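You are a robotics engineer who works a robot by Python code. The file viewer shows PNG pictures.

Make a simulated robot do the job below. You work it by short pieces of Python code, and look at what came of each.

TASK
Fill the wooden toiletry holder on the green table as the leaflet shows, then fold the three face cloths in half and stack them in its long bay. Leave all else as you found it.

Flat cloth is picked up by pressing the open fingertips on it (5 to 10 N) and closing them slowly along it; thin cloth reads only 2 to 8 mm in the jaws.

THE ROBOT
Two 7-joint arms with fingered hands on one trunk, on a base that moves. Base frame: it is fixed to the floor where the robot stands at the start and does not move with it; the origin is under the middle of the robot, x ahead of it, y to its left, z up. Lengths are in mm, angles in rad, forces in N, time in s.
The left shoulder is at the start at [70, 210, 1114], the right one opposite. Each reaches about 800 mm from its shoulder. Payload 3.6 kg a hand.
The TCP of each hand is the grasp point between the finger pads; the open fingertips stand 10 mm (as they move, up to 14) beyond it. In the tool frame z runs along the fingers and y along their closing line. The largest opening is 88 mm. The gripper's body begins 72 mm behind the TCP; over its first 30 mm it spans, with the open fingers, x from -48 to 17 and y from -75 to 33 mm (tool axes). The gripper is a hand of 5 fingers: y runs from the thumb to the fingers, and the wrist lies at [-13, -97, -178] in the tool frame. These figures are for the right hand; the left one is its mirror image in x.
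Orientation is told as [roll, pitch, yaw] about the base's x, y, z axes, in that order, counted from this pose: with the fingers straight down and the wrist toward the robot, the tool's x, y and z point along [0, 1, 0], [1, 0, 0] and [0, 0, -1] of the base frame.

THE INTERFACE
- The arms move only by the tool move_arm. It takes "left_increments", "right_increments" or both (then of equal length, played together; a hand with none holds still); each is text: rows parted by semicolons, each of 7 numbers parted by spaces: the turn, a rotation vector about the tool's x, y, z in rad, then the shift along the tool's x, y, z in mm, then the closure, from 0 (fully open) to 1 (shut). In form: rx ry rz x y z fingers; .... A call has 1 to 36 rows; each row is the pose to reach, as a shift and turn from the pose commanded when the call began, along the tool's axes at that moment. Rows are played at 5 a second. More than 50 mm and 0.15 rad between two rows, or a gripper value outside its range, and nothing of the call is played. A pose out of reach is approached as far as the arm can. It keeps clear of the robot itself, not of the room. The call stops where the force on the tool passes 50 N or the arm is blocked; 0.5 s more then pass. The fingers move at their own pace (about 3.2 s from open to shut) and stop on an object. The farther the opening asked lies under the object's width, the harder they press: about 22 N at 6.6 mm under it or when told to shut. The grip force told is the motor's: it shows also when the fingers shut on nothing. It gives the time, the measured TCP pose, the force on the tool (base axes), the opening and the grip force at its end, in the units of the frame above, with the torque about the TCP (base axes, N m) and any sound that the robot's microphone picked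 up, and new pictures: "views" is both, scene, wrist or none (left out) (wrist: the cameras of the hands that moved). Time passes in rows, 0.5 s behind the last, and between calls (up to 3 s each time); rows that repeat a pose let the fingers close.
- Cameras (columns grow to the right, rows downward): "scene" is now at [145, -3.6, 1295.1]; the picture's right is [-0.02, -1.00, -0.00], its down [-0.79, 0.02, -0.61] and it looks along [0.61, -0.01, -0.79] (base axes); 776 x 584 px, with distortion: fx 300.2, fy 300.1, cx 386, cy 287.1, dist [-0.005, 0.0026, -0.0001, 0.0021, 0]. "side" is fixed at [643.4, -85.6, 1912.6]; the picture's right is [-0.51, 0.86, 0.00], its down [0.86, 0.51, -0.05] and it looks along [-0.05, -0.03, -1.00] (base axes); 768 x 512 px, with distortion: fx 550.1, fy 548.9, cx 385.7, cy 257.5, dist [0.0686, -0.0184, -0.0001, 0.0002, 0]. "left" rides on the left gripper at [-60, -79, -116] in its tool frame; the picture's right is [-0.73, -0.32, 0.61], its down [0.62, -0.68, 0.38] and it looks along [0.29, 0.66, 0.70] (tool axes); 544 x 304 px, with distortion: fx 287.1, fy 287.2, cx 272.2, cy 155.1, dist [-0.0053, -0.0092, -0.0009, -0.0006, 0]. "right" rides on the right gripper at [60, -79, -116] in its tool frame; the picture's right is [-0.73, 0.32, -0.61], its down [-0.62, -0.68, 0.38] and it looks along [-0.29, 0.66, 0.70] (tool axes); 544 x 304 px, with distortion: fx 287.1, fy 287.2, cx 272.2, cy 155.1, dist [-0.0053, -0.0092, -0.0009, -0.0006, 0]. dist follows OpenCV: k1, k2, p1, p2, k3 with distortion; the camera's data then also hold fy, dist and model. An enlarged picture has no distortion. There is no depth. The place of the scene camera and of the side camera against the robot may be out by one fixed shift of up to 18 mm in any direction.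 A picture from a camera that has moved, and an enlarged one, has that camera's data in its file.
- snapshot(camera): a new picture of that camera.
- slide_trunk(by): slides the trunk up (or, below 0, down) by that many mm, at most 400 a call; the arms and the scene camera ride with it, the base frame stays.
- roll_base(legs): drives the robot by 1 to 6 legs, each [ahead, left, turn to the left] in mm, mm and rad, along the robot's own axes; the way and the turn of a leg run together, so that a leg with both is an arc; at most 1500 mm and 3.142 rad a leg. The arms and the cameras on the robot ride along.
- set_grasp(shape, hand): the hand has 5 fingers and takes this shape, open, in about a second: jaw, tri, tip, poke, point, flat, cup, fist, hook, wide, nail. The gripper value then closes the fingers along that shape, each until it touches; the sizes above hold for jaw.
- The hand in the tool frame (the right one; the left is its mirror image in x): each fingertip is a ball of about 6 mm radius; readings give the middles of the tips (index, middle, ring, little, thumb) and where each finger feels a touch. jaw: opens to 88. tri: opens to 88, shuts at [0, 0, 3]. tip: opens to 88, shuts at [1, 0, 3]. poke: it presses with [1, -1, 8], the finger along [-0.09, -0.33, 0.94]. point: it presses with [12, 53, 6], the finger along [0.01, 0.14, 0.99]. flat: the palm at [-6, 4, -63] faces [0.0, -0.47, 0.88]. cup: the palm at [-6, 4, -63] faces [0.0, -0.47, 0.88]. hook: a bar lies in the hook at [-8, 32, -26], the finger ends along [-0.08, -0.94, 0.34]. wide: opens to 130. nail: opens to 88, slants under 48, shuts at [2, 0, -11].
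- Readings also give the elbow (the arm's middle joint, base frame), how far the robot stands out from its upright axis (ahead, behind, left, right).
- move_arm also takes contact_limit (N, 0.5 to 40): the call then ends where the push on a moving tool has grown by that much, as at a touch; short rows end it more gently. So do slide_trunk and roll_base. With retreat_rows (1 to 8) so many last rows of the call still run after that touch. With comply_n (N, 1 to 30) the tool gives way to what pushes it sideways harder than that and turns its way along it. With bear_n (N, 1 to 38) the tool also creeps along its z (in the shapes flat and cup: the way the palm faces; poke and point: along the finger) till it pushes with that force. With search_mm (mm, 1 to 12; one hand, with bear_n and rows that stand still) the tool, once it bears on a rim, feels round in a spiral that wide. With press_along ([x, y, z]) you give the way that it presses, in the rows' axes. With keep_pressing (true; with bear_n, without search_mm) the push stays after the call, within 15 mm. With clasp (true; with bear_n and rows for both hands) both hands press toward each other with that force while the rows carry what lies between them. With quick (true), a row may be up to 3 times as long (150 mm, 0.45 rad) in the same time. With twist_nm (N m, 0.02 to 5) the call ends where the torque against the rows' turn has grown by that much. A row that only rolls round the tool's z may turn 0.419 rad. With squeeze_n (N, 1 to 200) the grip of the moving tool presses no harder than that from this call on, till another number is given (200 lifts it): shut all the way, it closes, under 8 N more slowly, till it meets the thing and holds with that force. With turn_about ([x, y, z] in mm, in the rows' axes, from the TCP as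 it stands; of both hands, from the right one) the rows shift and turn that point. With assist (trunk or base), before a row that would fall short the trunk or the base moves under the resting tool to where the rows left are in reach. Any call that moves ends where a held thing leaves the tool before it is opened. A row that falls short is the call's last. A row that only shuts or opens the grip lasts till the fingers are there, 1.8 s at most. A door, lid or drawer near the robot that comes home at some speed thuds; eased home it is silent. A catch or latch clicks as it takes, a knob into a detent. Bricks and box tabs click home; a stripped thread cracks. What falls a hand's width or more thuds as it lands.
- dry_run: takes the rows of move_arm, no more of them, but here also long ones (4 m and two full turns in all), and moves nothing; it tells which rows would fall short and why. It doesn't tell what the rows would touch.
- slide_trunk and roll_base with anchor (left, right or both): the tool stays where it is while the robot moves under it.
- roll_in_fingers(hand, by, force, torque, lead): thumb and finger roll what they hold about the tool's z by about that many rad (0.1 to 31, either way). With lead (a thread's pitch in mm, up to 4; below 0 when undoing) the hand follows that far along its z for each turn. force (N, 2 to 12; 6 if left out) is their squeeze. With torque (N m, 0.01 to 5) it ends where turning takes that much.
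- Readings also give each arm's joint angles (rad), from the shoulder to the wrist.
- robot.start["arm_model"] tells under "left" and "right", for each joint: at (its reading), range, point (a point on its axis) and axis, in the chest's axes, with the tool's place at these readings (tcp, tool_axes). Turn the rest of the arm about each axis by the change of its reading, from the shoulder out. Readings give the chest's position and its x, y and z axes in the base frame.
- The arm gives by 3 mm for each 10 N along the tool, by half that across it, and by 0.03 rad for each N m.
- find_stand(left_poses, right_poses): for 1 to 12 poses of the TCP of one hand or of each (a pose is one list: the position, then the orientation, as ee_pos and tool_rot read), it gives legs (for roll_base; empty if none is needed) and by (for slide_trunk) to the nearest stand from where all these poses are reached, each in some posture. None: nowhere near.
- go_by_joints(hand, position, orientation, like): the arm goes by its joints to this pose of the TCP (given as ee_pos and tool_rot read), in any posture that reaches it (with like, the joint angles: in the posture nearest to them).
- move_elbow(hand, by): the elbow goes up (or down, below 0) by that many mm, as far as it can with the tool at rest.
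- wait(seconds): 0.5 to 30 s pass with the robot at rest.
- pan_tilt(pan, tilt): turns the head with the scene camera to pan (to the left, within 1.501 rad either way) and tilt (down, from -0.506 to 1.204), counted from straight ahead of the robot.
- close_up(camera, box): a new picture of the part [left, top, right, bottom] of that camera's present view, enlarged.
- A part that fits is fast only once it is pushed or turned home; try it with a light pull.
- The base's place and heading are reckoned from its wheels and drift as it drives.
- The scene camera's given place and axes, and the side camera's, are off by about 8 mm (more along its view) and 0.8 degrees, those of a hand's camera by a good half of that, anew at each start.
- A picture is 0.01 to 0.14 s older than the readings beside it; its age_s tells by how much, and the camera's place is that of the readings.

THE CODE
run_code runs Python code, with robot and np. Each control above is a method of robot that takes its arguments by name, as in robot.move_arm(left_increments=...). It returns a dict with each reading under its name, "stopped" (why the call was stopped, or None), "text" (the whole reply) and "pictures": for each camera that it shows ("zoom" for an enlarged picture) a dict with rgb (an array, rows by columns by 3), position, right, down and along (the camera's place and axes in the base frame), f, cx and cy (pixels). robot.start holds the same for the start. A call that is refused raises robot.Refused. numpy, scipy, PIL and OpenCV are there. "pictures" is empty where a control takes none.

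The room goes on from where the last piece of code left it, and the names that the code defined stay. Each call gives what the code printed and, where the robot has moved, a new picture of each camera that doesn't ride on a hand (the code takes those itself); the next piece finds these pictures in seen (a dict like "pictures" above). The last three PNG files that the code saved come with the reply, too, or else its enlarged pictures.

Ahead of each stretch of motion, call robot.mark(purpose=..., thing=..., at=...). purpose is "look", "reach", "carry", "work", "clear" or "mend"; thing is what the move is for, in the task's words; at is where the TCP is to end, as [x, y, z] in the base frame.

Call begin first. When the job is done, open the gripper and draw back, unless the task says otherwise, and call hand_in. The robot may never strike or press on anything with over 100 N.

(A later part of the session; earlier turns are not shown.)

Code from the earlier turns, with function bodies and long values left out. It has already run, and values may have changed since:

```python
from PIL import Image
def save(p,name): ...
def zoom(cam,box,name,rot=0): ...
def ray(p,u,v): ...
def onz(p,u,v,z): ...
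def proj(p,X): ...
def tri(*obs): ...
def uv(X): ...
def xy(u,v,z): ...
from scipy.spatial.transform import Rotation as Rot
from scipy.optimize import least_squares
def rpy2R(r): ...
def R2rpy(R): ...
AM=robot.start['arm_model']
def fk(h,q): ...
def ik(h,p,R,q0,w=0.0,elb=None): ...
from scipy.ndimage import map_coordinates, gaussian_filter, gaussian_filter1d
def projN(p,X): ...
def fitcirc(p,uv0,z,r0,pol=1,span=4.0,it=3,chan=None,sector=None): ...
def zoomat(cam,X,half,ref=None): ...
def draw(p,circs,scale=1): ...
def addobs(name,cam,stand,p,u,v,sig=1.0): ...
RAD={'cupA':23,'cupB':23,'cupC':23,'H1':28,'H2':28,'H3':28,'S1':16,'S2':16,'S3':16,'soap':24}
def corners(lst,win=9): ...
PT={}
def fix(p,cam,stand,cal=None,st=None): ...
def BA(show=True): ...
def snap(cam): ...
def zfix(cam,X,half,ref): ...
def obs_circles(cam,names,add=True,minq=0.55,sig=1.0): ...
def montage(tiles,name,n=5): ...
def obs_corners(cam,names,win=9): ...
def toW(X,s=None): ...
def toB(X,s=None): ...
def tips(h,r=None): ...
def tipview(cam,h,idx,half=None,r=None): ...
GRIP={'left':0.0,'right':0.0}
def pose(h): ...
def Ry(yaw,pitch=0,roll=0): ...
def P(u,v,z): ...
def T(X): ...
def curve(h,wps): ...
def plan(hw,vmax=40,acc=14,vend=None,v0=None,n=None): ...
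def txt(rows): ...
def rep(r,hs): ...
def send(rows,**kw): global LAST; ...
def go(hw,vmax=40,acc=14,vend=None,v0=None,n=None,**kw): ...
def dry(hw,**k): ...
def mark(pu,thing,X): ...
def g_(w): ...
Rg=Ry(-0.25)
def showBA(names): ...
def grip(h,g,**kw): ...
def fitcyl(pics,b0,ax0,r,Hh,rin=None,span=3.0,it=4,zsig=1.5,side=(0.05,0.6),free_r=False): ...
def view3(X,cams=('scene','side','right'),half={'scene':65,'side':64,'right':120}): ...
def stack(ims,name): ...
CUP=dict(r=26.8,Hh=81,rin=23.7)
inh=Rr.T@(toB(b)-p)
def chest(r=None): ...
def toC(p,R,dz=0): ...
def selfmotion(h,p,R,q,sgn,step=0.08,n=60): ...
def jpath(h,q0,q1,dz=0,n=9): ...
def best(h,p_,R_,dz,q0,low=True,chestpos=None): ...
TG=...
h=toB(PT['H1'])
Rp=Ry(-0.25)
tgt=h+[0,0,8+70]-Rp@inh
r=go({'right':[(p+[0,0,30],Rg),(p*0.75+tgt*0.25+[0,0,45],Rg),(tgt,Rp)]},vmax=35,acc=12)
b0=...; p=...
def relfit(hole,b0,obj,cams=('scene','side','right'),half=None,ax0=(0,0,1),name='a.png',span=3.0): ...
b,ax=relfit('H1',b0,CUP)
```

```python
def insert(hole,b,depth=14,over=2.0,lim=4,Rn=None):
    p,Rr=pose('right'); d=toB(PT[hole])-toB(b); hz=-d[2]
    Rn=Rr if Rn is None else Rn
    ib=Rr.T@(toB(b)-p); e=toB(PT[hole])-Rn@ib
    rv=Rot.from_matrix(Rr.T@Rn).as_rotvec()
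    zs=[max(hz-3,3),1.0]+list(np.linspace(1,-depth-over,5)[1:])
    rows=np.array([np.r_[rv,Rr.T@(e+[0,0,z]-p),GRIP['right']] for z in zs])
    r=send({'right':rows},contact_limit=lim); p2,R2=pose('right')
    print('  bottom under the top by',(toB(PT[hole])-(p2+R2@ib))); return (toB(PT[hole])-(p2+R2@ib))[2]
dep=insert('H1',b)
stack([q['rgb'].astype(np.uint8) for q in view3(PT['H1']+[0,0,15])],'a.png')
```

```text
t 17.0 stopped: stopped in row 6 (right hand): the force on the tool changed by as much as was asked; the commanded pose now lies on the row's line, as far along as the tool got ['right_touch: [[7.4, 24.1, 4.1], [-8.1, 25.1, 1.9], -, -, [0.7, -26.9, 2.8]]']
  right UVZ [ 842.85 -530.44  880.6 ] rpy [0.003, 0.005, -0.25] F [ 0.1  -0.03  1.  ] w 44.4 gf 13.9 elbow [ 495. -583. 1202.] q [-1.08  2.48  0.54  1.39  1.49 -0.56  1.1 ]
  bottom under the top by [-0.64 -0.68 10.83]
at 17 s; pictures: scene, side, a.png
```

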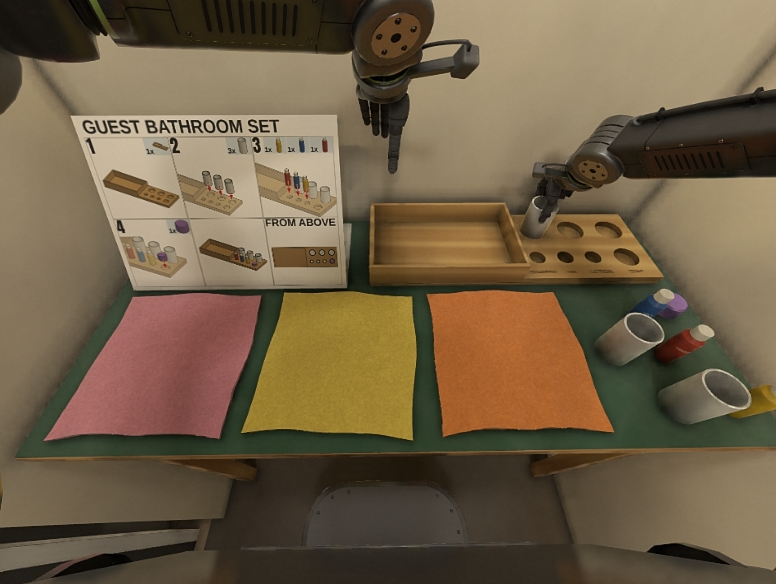

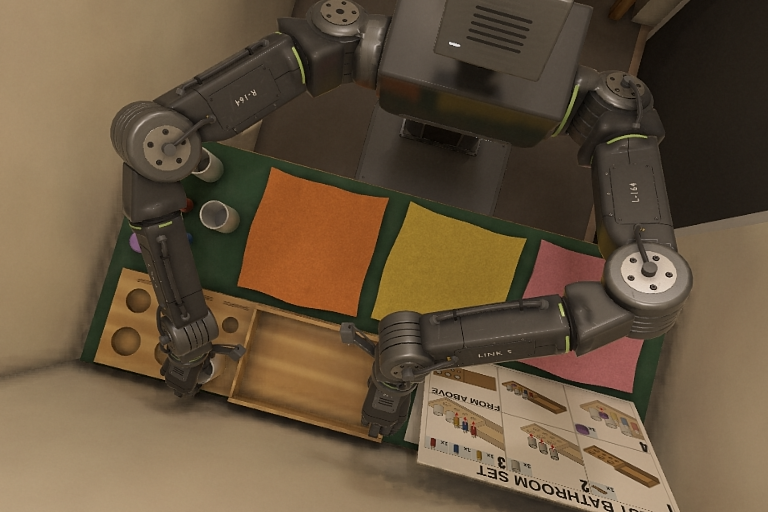

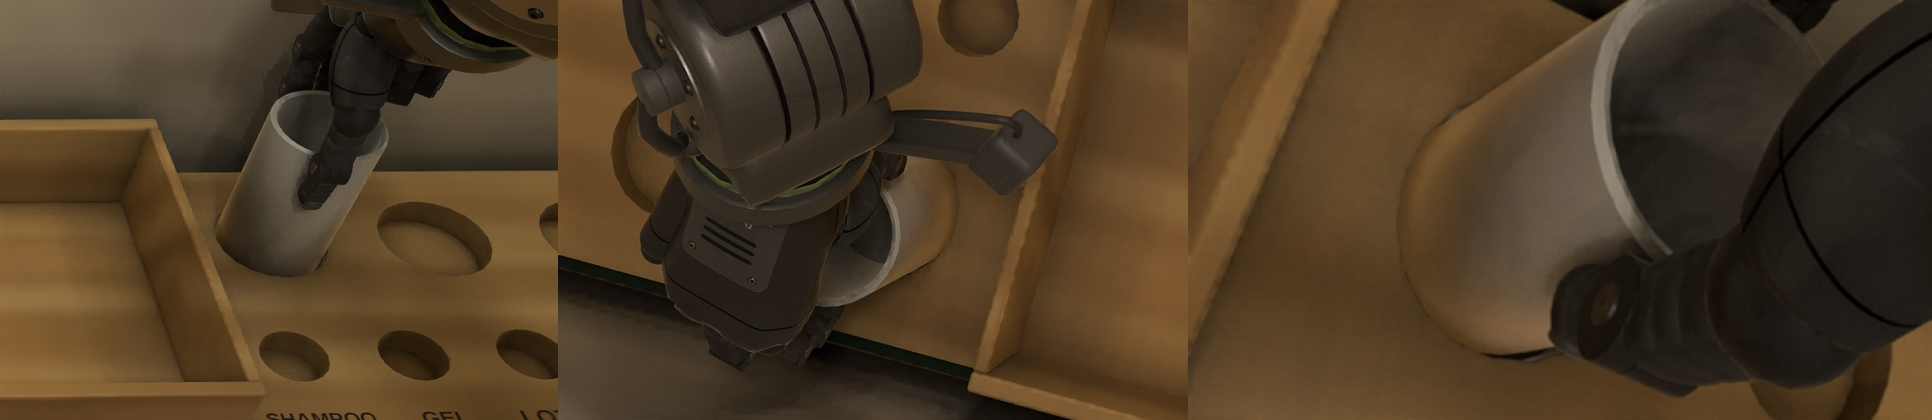

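```python
p,Rr=pose('right'); mark('clear','cup',p+[0,0,140])
r=grip('right',g_(66))
LAST=robot.slide_trunk(by=140); rep(LAST,['right'])
PT['c1']=PT['H1']+[0,0,67]; RAD['c1']=23.7
o,t=obs_circles('scene',['cupB','cupA','H2','H3'],add=False)
pics=view3(PT['H1']+[0,0,25],('scene',))
b,ax,ql,ims,dr=fitcyl(pics,PT['H1']-[0,0,14],[0,0,1],side=(0.25,0.9),**CUP); print(uv(b-PT['H1']),ax*100,ql); stack(ims,'a.png')
q0=np.array(LAST['right_joint angles']); cB=uv(PT['cupB']); Rg=Ry(-0.25)
above=P(cB[0]+10,cB[1],965)
q1,e,m,j=best('right',above,Rg,0,np.array([-0.5,1.0,0.6,2.3,0.8,-1.2,0.8])); print(q1,e,m,j); jpath('right',q0,q1)
```

```text
t 18.6 stopped: None []
  right UVZ [ 842.31 -530.5   880.4 ] rpy [0.003, 0.005, -0.25] F [ 0.17 -0.15  0.2 ] w 66.1 gf 0.2 elbow [ 494. -583. 1202.] q [-1.07  2.48  0.54  1.4   1.48 -0.56  1.11]
t 21.0 stopped: None []
  right UVZ [ 842.33 -530.81 1019.6 ] rpy [0.003, 0.005, -0.25] F [ 0.3   0.33 -0.3 ] w 66.1 gf 0.0 elbow [ 494. -583. 1342.] q [-1.07  2.48  0.54  1.4   1.48 -0.56  1.11]
scene cupB d [ 0.11 -0.37  0.  ] r 23.75 q 1.0 True
scene cupA d [-0.02 -0.41  0.  ] r 23.76 q 1.0 True
scene H2 d [-0.54 -0.02  0.  ] r 28.09 q 0.99 True
scene H3 d [-0.66  0.05  0.  ] r 28.09 q 1.0 True
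[  3.99  -2.73 -13.75] [ -0.47   0.28 100.  ] 0.8615384615384616
[-0.78  1.15  0.56  2.35  0.7  -1.14  0.86] 0.014469525229765792 0.16378174715182103 4
    [ 840. -529. 1022.] [ 0.    0.   -0.25] wrist [ 744. -518. 1200.] elb [ 497. -583. 1342.]
    [ 796. -572. 1007.] [-0.03  0.05 -0.27] wrist [ 710. -555. 1190.] elb [ 465. -623. 1334.]
    [ 752. -601.  993.] [-0.06  0.09 -0.28] wrist [ 674. -582. 1180.] elb [ 428. -656. 1320.]
    [ 709. -618.  981.] [-0.06  0.12 -0.27] wrist [ 637. -600. 1169.] elb [ 389. -682. 1301.]
    [ 671. -625.  970.] [-0.06  0.13 -0.26] wrist [ 600. -608. 1159.] elb [ 349. -701. 1278.]
    [ 637. -623.  963.] [-0.05  0.12 -0.25] wrist [ 564. -608. 1151.] elb [ 309. -712. 1249.]
    [ 608. -615.  959.] [-0.04  0.1  -0.24] wrist [ 530. -602. 1146.] elb [ 270. -714. 1218.]
    [ 585. -602.  959.] [-0.02  0.06 -0.24] wrist [ 499. -591. 1143.] elb [ 234. -708. 1183.]
    [ 566. -587.  965.] [ 0.    0.   -0.25] wrist [ 469. -575. 1143.] elb [ 201. -693. 1148.]
at 21 s; pictures: scene, side, a.png
```

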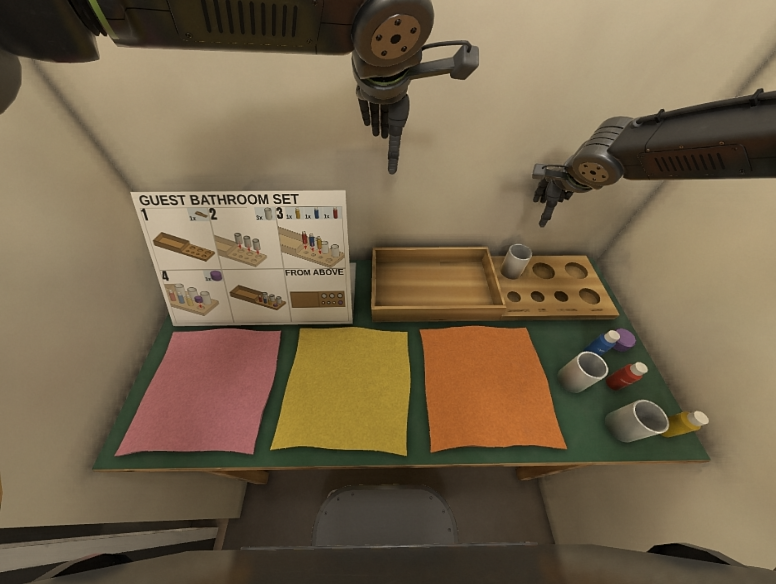

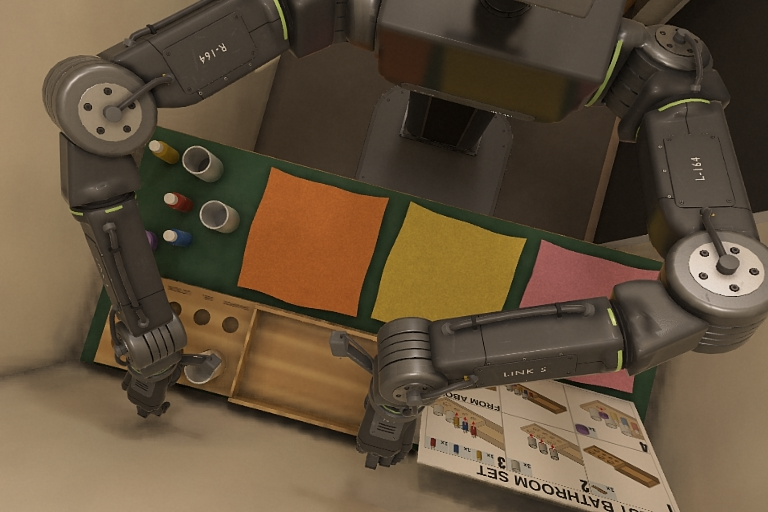

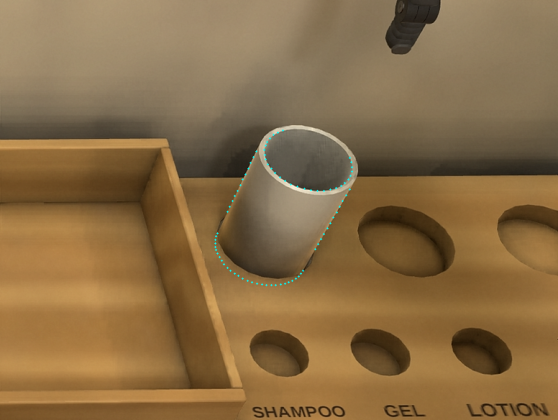

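```python
def rimheight(X,cams=('scene','side'),r=23.7,pol=1):
    ob=[];ims=[]
    for cam in cams:
        p,q=zfix(cam,X,65,snap(cam)); c,rr,ql,E=fitcirc(q,projN(q,X)[0],X[2],r,pol=pol,span=5,it=4); print(cam,uv(c),round(rr,2),ql); ob.append((q,*projN(q,c)[0])); ims.append(draw(q,[(c,rr)]))
    return tri(*ob),ims
(X,e),ims=rimheight(PT['H1']+[0,0,70]); print(uv(X),e,uv(X-PT['H1']))
(X2,e),ims2=rimheight(PT['cupB']); print(uv(X2),e)
p,q=zfix('scene',PT['H2'],65,snap('scene'))
Image.fromarray(draw(q,[(PT[k]-[0,0,14],RAD[k]) for k in('H2','H3','S1','S2','S3','soap')],2)).save('b.png'); stack(ims,'a.png')
```

```text
scene [ 838.79 -530.57  894.87] 23.77 0.9861111111111112
side [ 837.91 -529.65  894.87] 23.91 0.6666666666666666
[ 837.5  -529.45  896.29] [0.2, 0.2] [-0.43  0.55 71.43]
scene [ 556.27 -587.71  886.25] 23.76 1.0
side [ 556.18 -587.32  886.25] 23.77 1.0
[ 556.13 -587.25  886.72] [0.1, 0.1]
at 21 s; pictures: b.png, a.png
```

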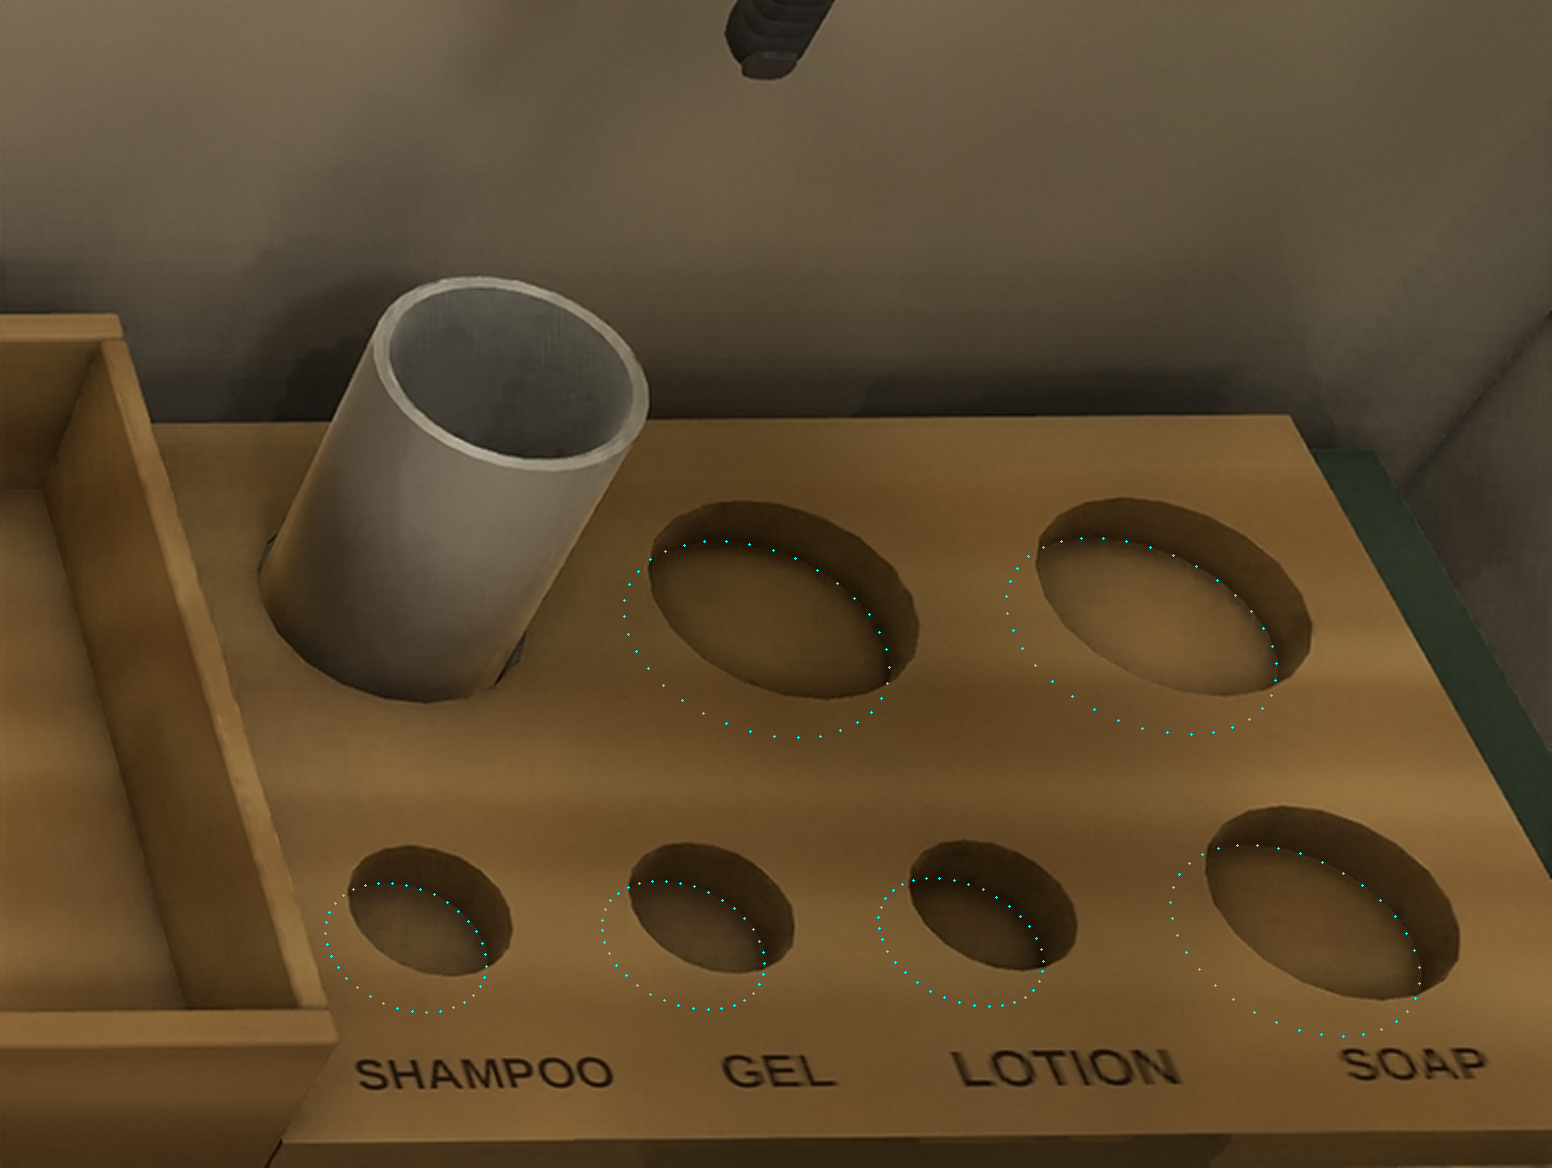

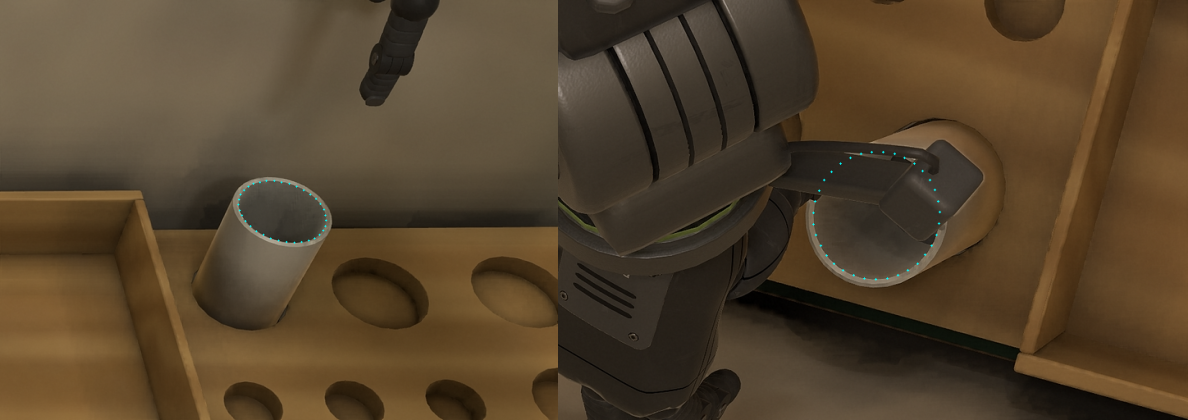

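```python
tgt=P(cB[0],cB[1],868)+Rg[:,1]*1.5
mark('reach','cup',tgt)
LAST=robot.go_by_joints(hand='right',position=[float(x) for x in above],orientation=[float(x) for x in R2rpy(Rg)],like=[float(x) for x in q1]); rep(LAST,['right'])
o,t=obs_circles('right',['cupB','H2','S1','S2'],minq=0.8); o2,t2=obs_circles('scene',['cupB','cupA','H2','H3','S1','S3','soap'],minq=0.8); montage(t+t2,'a.png',6)
```

```text
t 23.3 stopped: None []
  right UVZ [ 566.1  -587.65  965.  ] rpy [-0.002, -0.003, -0.249] F [ 0.39 -0.11  0.4 ] w 66.1 gf 0.0 elbow [ 200. -695. 1152.] q [-0.8   1.16  0.57  2.36  0.69 -1.13  0.88]
right cupB d [-0.16  0.46  0.  ] r 23.59 q 0.93 True
right H2 d [-0.91 -0.1   0.  ] r 28.01 q 0.99 True
right S1 d [-0.61 -0.12  0.  ] r 16.13 q 1.0 True
right S2 d [-0.79 -0.01  0.  ] r 16.09 q 1.0 True
scene cupB d [ 0.13 -0.44  0.  ] r 23.76 q 1.0 True
scene cupA d [-0.02 -0.53  0.  ] r 23.76 q 0.97 True
scene H2 d [-0.51 -0.02  0.  ] r 28.1 q 1.0 True
scene H3 d [-0.51 -0.1   0.  ] r 28.08 q 1.0 True
scene S1 d [-0.58 -0.18  0.  ] r 16.22 q 1.0 True
scene S3 d [-0.53 -0.21  0.  ] r 16.19 q 1.0 True
scene soap d [-0.39 -0.22  0.  ] r 24.14 q 1.0 True
at 23 s; pictures: scene, side, a.png
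```

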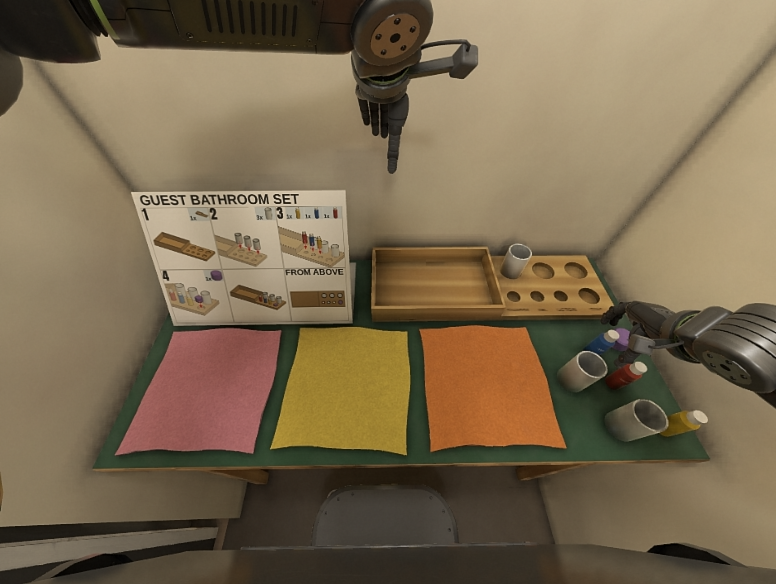

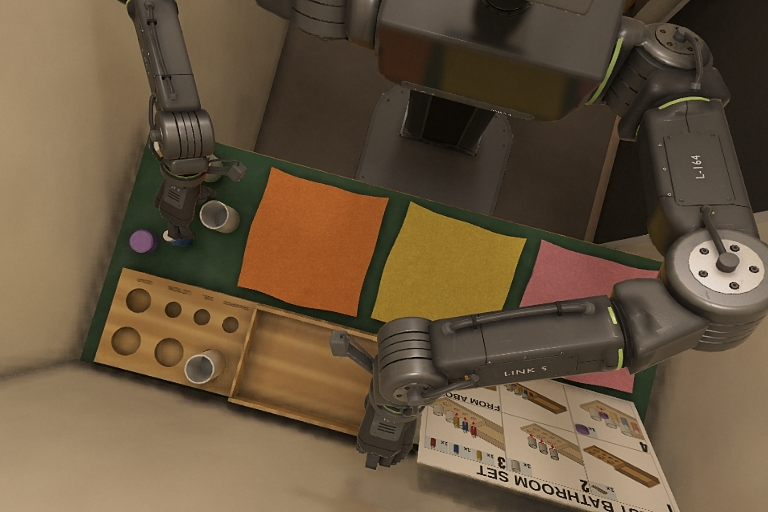

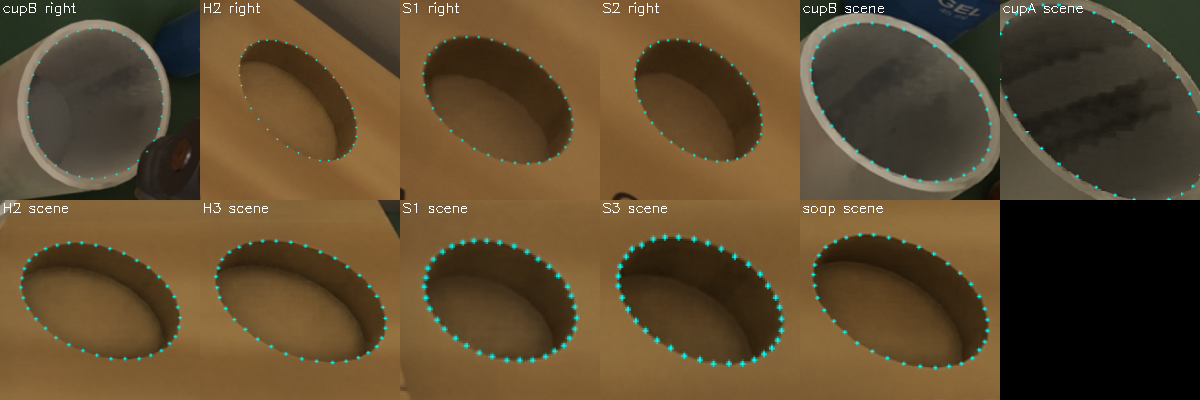

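```python
tgt=P(cB[0],cB[1],870)+Rg[:,1]*2-Rg[:,0]*0.5
r=go({'right':[(tgt+[0,0,30],Rg,g_(70)),(tgt,Rg,g_(64))]},vmax=30,acc=12)
r=grip('right',g_(36),squeeze_n=24); print(r['right_fingertips'])
b,ax,ql,ims,dr=fitcyl(view3(PT['cupB']-[0,0,45]),np.r_[PT['cupB'][:2],805.],[0,0,1],span=4,**CUP); print(uv(b),uv(ax)*100,ql,dr); stack(ims,'a.png')
p,Rr=pose('right'); inh=Rr.T@(toB(b)-p); print('in hand',inh)
Rp=Ry(-0.35); tgt=toB(PT['H3'])+[0,0,8]-Rp@inh; t_=T(tgt)
w={'right':[(p+[0,0,22],Rg),(P(640,-592,912),Rg),(P(780,-665,914),Rp),(tgt,Rp)]}
rows=plan(w)['right']; rows=np.vstack([rows,rows[-1]+[0,0,0,0,0,32,0]])
print(robot.dry_run(right_increments=txt(rows))['text'].split('\n')[0])
```

```text
t 25.0 stopped: None []
  right UVZ [ 557.61 -587.61  870.  ] rpy [-0.002, -0.002, -0.249] F [-0.22 -0.04  0.4 ] w 65.5 gf 0.1 elbow [ 199. -685. 1126.] q [-0.7   1.11  0.19  2.2   0.41 -0.92  0.97]
t 26.5 stopped: None ['right_touch: [[5.5, 22.8, 3.0], [-7.1, 23.9, 2.8], -, -, [-0.9, -26.7, 3.3]]']
  right UVZ [ 557.61 -587.61  869.9 ] rpy [0.0, -0.002, -0.249] F [ 0.1  -0.03  0.6 ] w 39.9 gf 18.1 elbow [ 199. -685. 1126.] q [-0.7   1.11  0.19  2.2   0.41 -0.92  0.97]
[[7.7, 25.9, 2.7], [-7.1, 27.7, 3.1], [-20.9, -6.0, -50.7], [-30.2, -6.4, -56.1], [-0.1, -30.2, 3.7]]
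[ 554.86 -588.57  804.76] [-0.57  0.98 99.99] 0.6454545454545455 0.1339205476998176
in hand [-1.62 -2.56 65.13]
every row is in reach
at 26 s; pictures: scene, side, a.png
```

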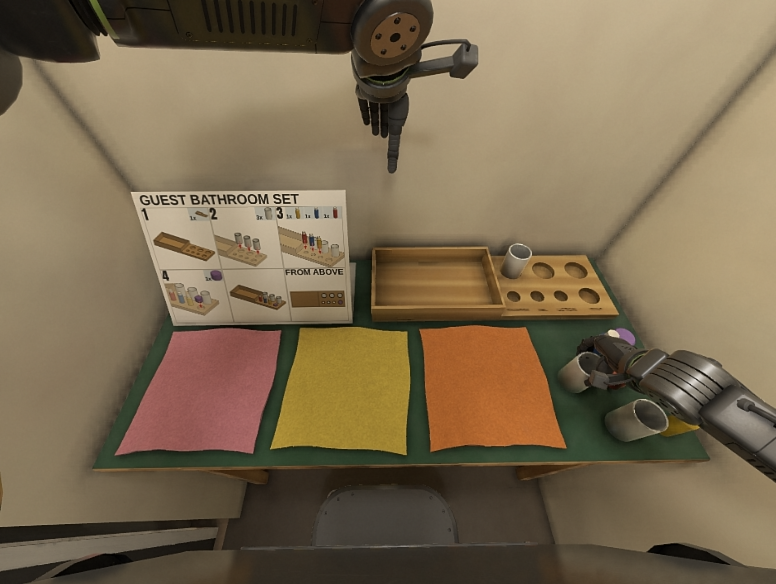

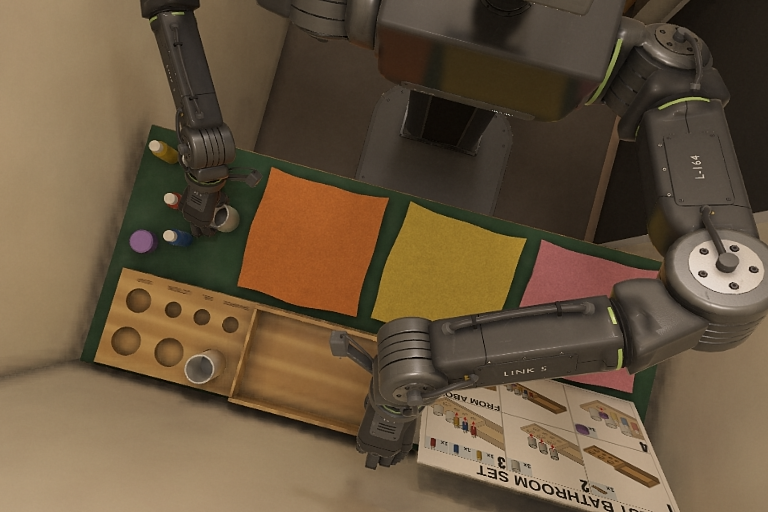

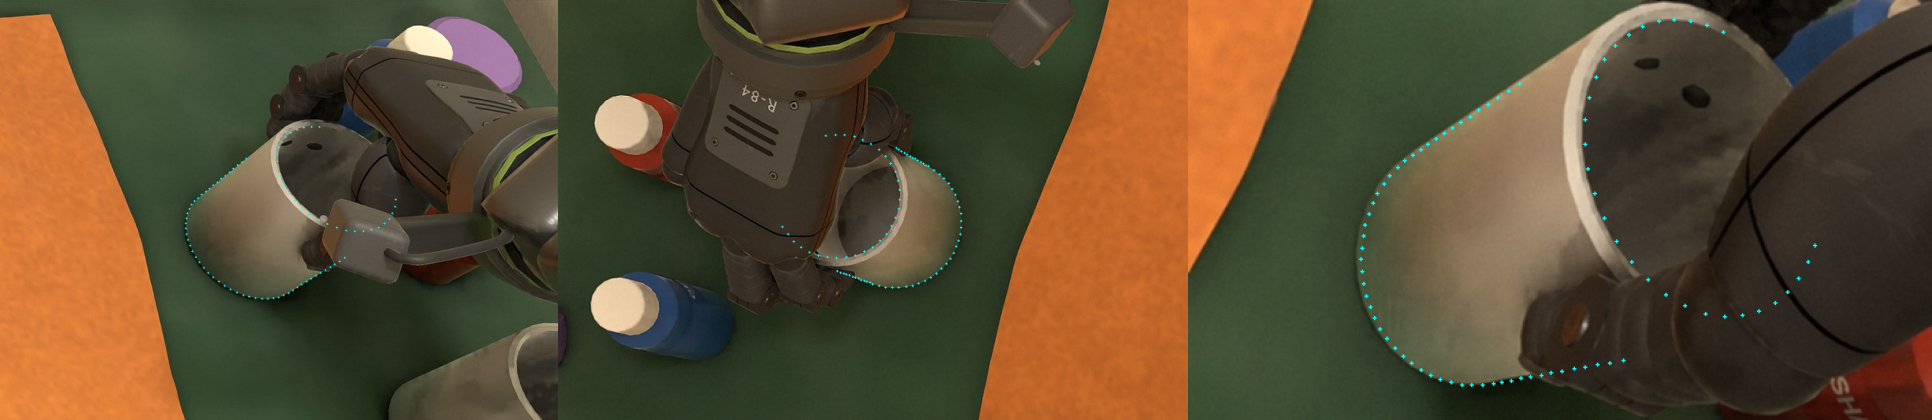

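```python
mark('carry','cup',tgt-[0,0,22])
r=go(w,vmax=35,acc=12); print(r['right_fingertips'])
p,Rr=pose('right'); b0=toW(p+Rr@inh)
b,ax=relfit('H3',b0,CUP,span=4)
```

```text
t 30.5 stopped: None ['right_touch: [[6.0, 22.9, 3.8], [-7.3, 23.8, 3.0], -, -, [-0.8, -26.6, 2.5]]']
  right UVZ [ 841.55 -700.95  896.3 ] rpy [-0.002, 0.011, -0.347] F [-0.29  0.08 -0.4 ] w 40.9 gf 17.1 elbow [ 466. -591. 1106.] q [ 0.87  0.68 -0.47  0.74  0.7  -0.91  0.15]
[[7.7, 25.9, 2.7], [-6.7, 27.5, 3.0], [-21.2, -4.0, -55.3], [-31.1, -5.7, -59.1], [-0.1, -31.3, 2.7]]
  hole in scene [-0.62 -0.15] 1.0
  hole in side [-0.65  0.33] 0.7
  hole in right [0.45 0.53] 1.0
  bottom-hole [-1.24  1.19  5.67] tilt% [ 1.46 -0.6 ] q 0.79 dr 0.08 bottom-pred [-0.92  1.34 -0.66]
at 30 s; pictures: scene, side, a.png
```

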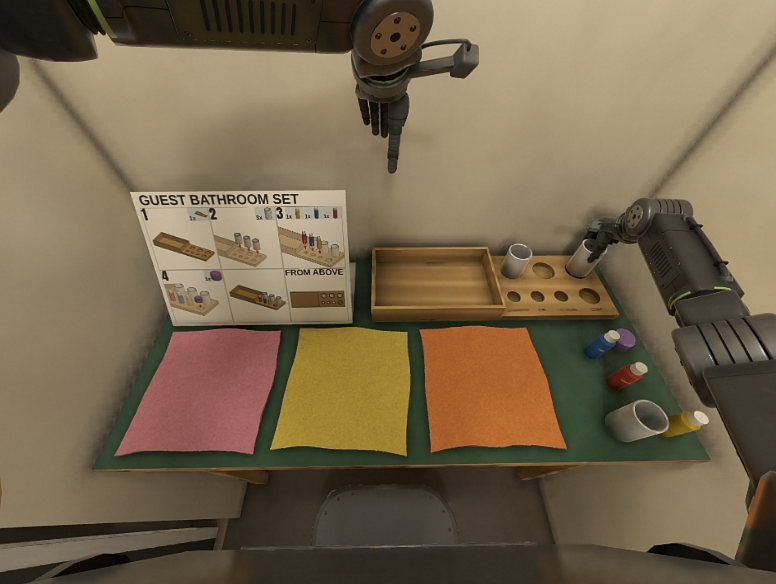

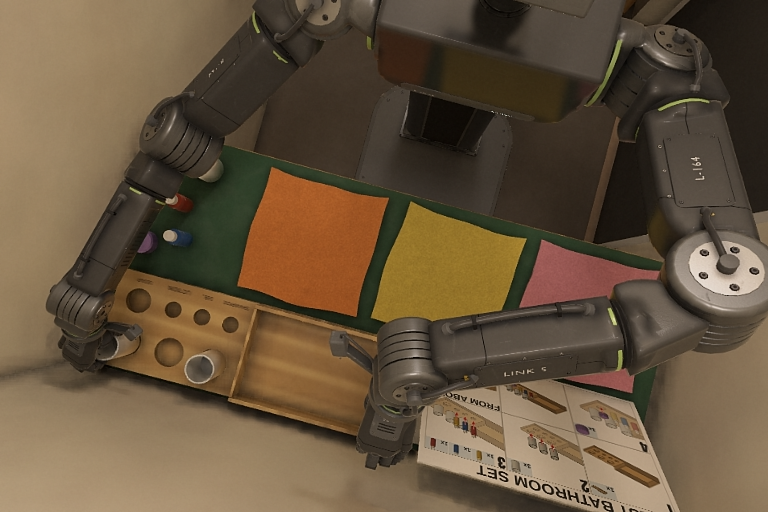

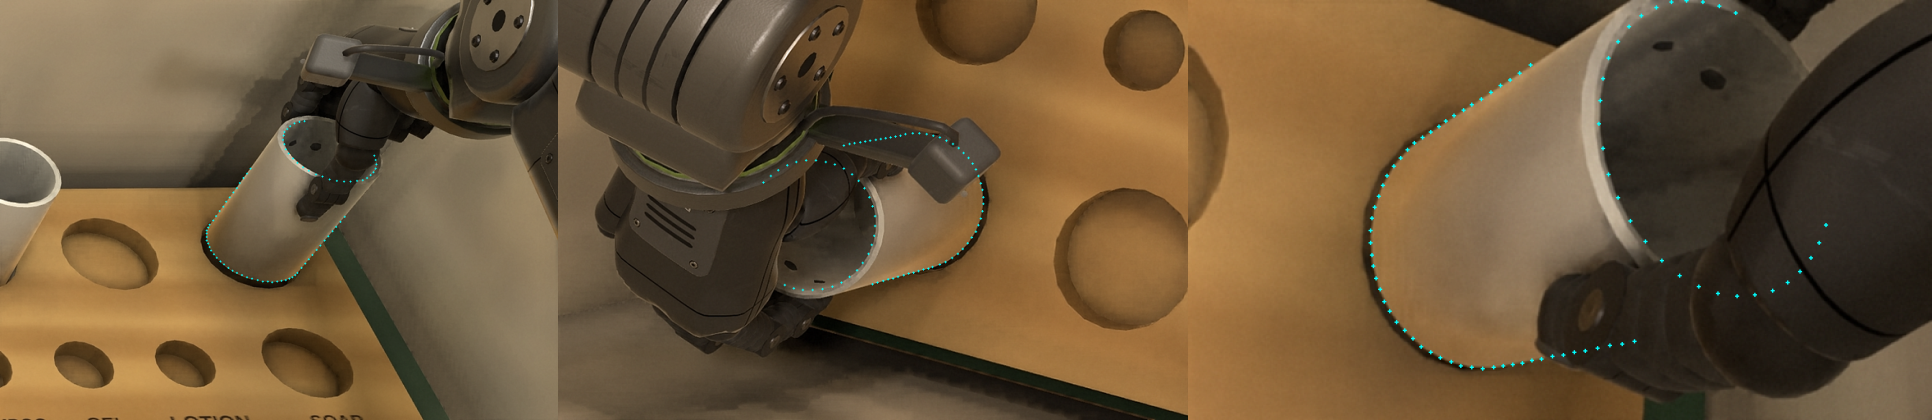

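```python
def insert(hole,b,ax=None,zs=(2.5,0,-4,-8,-11,-14,-17,-20),lim=20):
    p,Rr=pose('right'); Rn=Rr
    if ax is not None: Rn=Rot.from_rotvec(np.cross(ax,[0,0,1.])).as_matrix()@Rr
    ib=Rr.T@(toB(b)-p); e=toB(PT[hole])-Rn@ib; rv=Rot.from_matrix(Rr.T@Rn).as_rotvec()
    rows=np.array([np.r_[rv,Rr.T@(e+[0,0,z]-p),GRIP['right']] for z in zs])
    r=send({'right':rows},contact_limit=lim); p2,R2=pose('right')
    print('  bottom under the top by',uv(toB(PT[hole])-(p2+R2@ib))); return ib
mark('work','cup',tgt-[0,0,22])
ib=insert('H3',b,ax); print(LAST['text'])
(X,e),ims=rimheight(PT['H3']+[0,0,68],cams=('scene','right')); print(uv(X-PT['H3']),e); stack(ims,'a.png')
```

```text
t 32.7 stopped: None ['right_touch: [[5.4, 23.6, 3.5], [-7.3, 23.9, 3.0], -, -, [-0.4, -26.9, 2.0]]']
  right UVZ [ 842.01 -701.18  878.2 ] rpy [0.005, -0.012, -0.349] F [ 0.88 -0.55 13.9 ] w 41.6 gf 18.7 elbow [ 470. -583. 1103.] q [ 0.87  0.65 -0.46  0.66  0.71 -0.82  0.1 ]
  bottom under the top by [-0.8  -0.88 12.52]
time_s: 32.7
left_ee_pos: [792.7, 2.7, 1192.6]
left_tool_rot: [0.002, 0.003, 0.265]
left_force: [-0.8, 0.1, 0.2]
left_ft_torque: [-0.01, -0.09, -0.01]
left_grip_width: 87.8
left_finger_force: 0.0
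left_shape: jaw
left_fingertips: [[-5.7, 49.3, 2.5], [8.5, 50.1, 3.0], [22.8, 49.4, -0.4], [35.4, 47.8, -16.2], [-0.1, -49.7, 1.6]]
left_joint angles: [2.124, 0.236, -1.908, 1.513, 1.497, -1.21, 1.306]
left_elbow: [490.0, 197.0, 1396.0]
right_ee_pos: [995.6, -451.7, 878.2]
right_tool_rot: [0.005, -0.012, -0.082]
right_force: [1.0, -0.3, 13.9]
right_ft_torque: [0.01, 0.15, 0.03]
right_grip_width: 41.6
right_finger_force: 18.7
right_shape: tri
right_fingertips: [[7.7, 25.9, 2.7], [-6.7, 27.5, 3.0], [-21.2, -4.0, -55.3], [-31.1, -5.7, -59.1], [0.0, -29.9, 1.7]]
right_touch: [[5.4, 23.6, 3.5], [-7.3, 23.9, 3.0], -, -, [-0.4, -26.9, 2.0]]
right_joint angles: [0.874, 0.653, -0.461, 0.656, 0.709, -0.824, 0.105]
right_elbow: [606.0, -436.0, 1103.0]
right joints allow a turn about the tool's z of: [0.698, -0.175]
trunk travel left (down, up): [-780.0, 160.0]
robot x, y, heading: [239.2, -137.3, 0.268]
stands out: [700.0, 270.0, 320.0, 560.0]
chest position: [236.7, -136.6, 1244.3]
chest axes: [[0.9647, 0.2632, -0.0014], [-0.2632, 0.9647, -0.0002], [0.0013, 0.0006, 1.0]]
head pan, tilt: [-0.021, 0.911]
scene [ 840.59 -703.08  892.87] 23.62 0.5972222222222222
right [ 839.9  -702.28  892.87] 24.14 0.7631578947368421
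[ 0.93 -0.02 69.47] [0.2, 0.2]
at 33 s; pictures: scene, side, a.png
```

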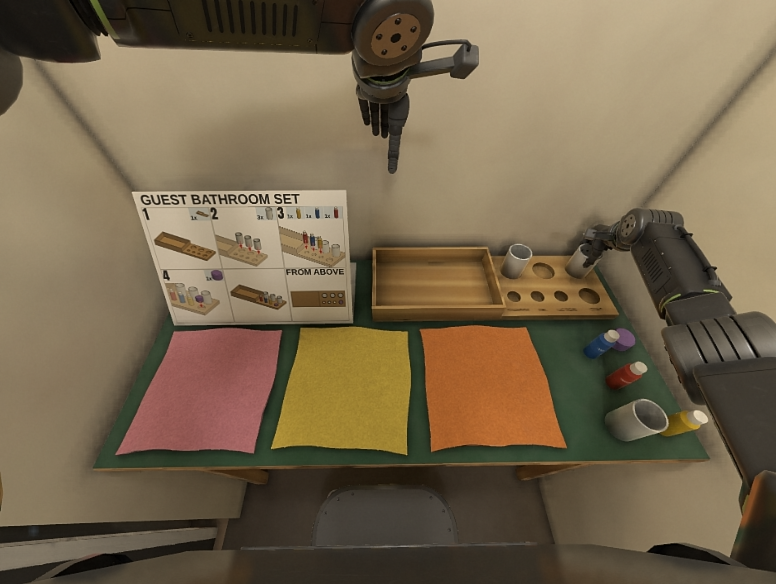

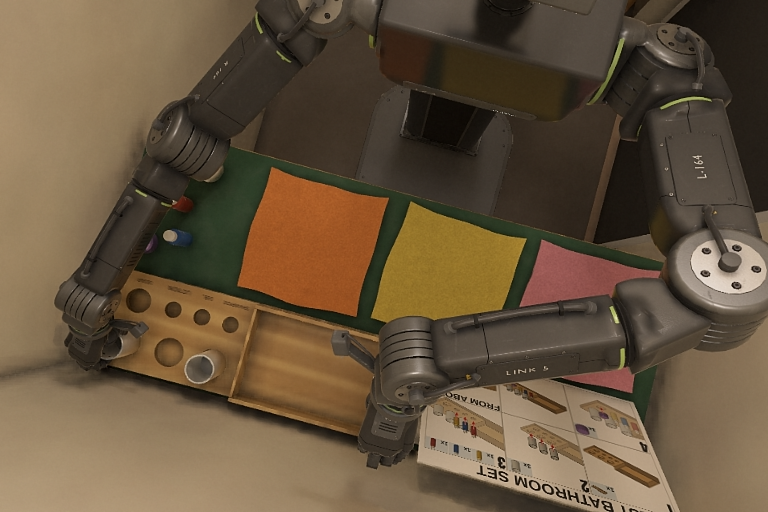

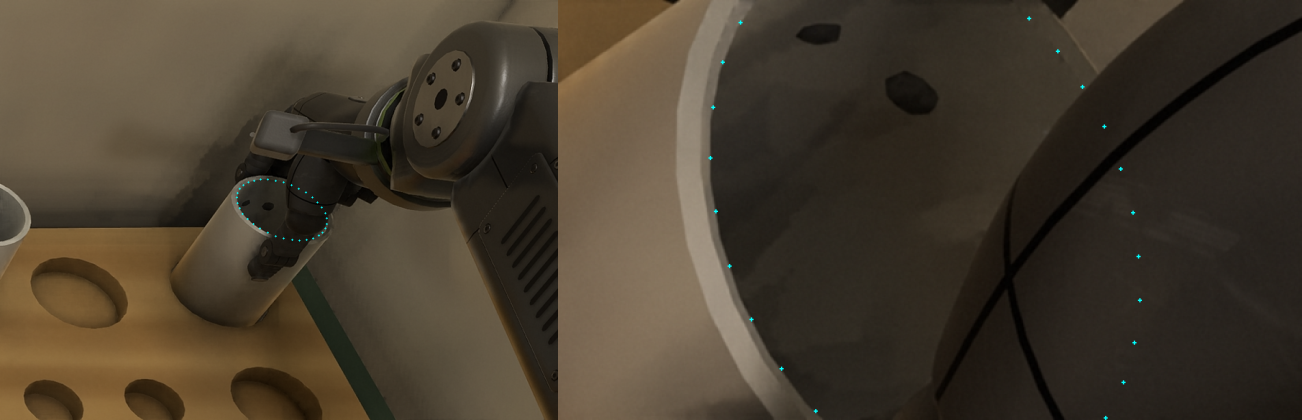

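```python
def still(h,n): return {h:np.array([[0,0,0,0,0,0,GRIP[h]]]*n)}
r=send(still('right',4),bear_n=26); p2,R2=pose('right'); print(uv(toB(PT['H3'])-(p2+R2@ib))); print([l for l in r['text'].split('\n') if not l.startswith('left')])
(X,e),ims=rimheight(PT['H3']+[0,0,68],cams=('scene','side')); print(uv(X-PT['H3']),e); stack(ims,'a.png')
```

```text
t 33.8 stopped: None ['right_touch: [[5.8, 22.6, 3.0], [-8.1, 24.1, 2.8], -, -, [-0.7, -26.9, 1.7]]']
  right UVZ [ 842.85 -700.37  876.3 ] rpy [0.005, -0.017, -0.347] F [-0.47 -0.18 22.9 ] w 41.6 gf 18.4 elbow [ 474. -580. 1104.] q [ 0.89  0.64 -0.46  0.62  0.71 -0.8   0.09]
[-1.96 -1.57 14.44]
['time_s: 33.8', 'right_ee_pos: [996.2, -450.7, 876.3]', 'right_tool_rot: [0.005, -0.017, -0.08]', 'right_force: [-0.4, -0.3, 22.9]', 'right_mean force: [-0.04, -0.95, 19.76]', 'right_ft_torque: [-0.05, 0.08, 0.02]', 'right_grip_width: 41.6', 'right_finger_force: 18.4', 'right_shape: tri', 'right_fingertips: [[7.1, 24.5, 3.5], [-8.4, 26.6, 3.3], [-21.2, -4.0, -55.3], [-31.1, -5.7, -59.1], [-0.3, -30.0, 1.5]]', 'right_touch: [[5.8, 22.6, 3.0], [-8.1, 24.1, 2.8], -, -, [-0.7, -26.9, 1.7]]', 'right_joint angles: [0.885, 0.641, -0.461, 0.621, 0.71, -0.803, 0.086]', 'right_elbow: [609.0, -432.0, 1104.0]', "right joints allow a turn about the tool's z of: [0.698, -0.175]", 'trunk travel left (down, up): [-780.0, 160.0]', 'robot x, y, heading: [239.2, -137.3, 0.268]', 'stands out: [700.0, 270.0, 320.0, 560.0]', 'chest position: [234.6, -135.9, 1244.3]', 'chest axes: [[0.9647, 0.2632, 0.0002], [-0.2632, 0.9647, -0.0012], [-0.0005, 0.0011, 1.0]]', 'head pan, tilt: [-0.021, 0.911]']
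scene [ 840.94 -702.43  892.87] 23.1 0.5972222222222222
side [ 838.66 -701.24  892.87] 23.78 0.5555555555555556
[-0.12  1.56 70.93] [0.2, 0.2]
at 34 s; pictures: scene, side, a.png
```

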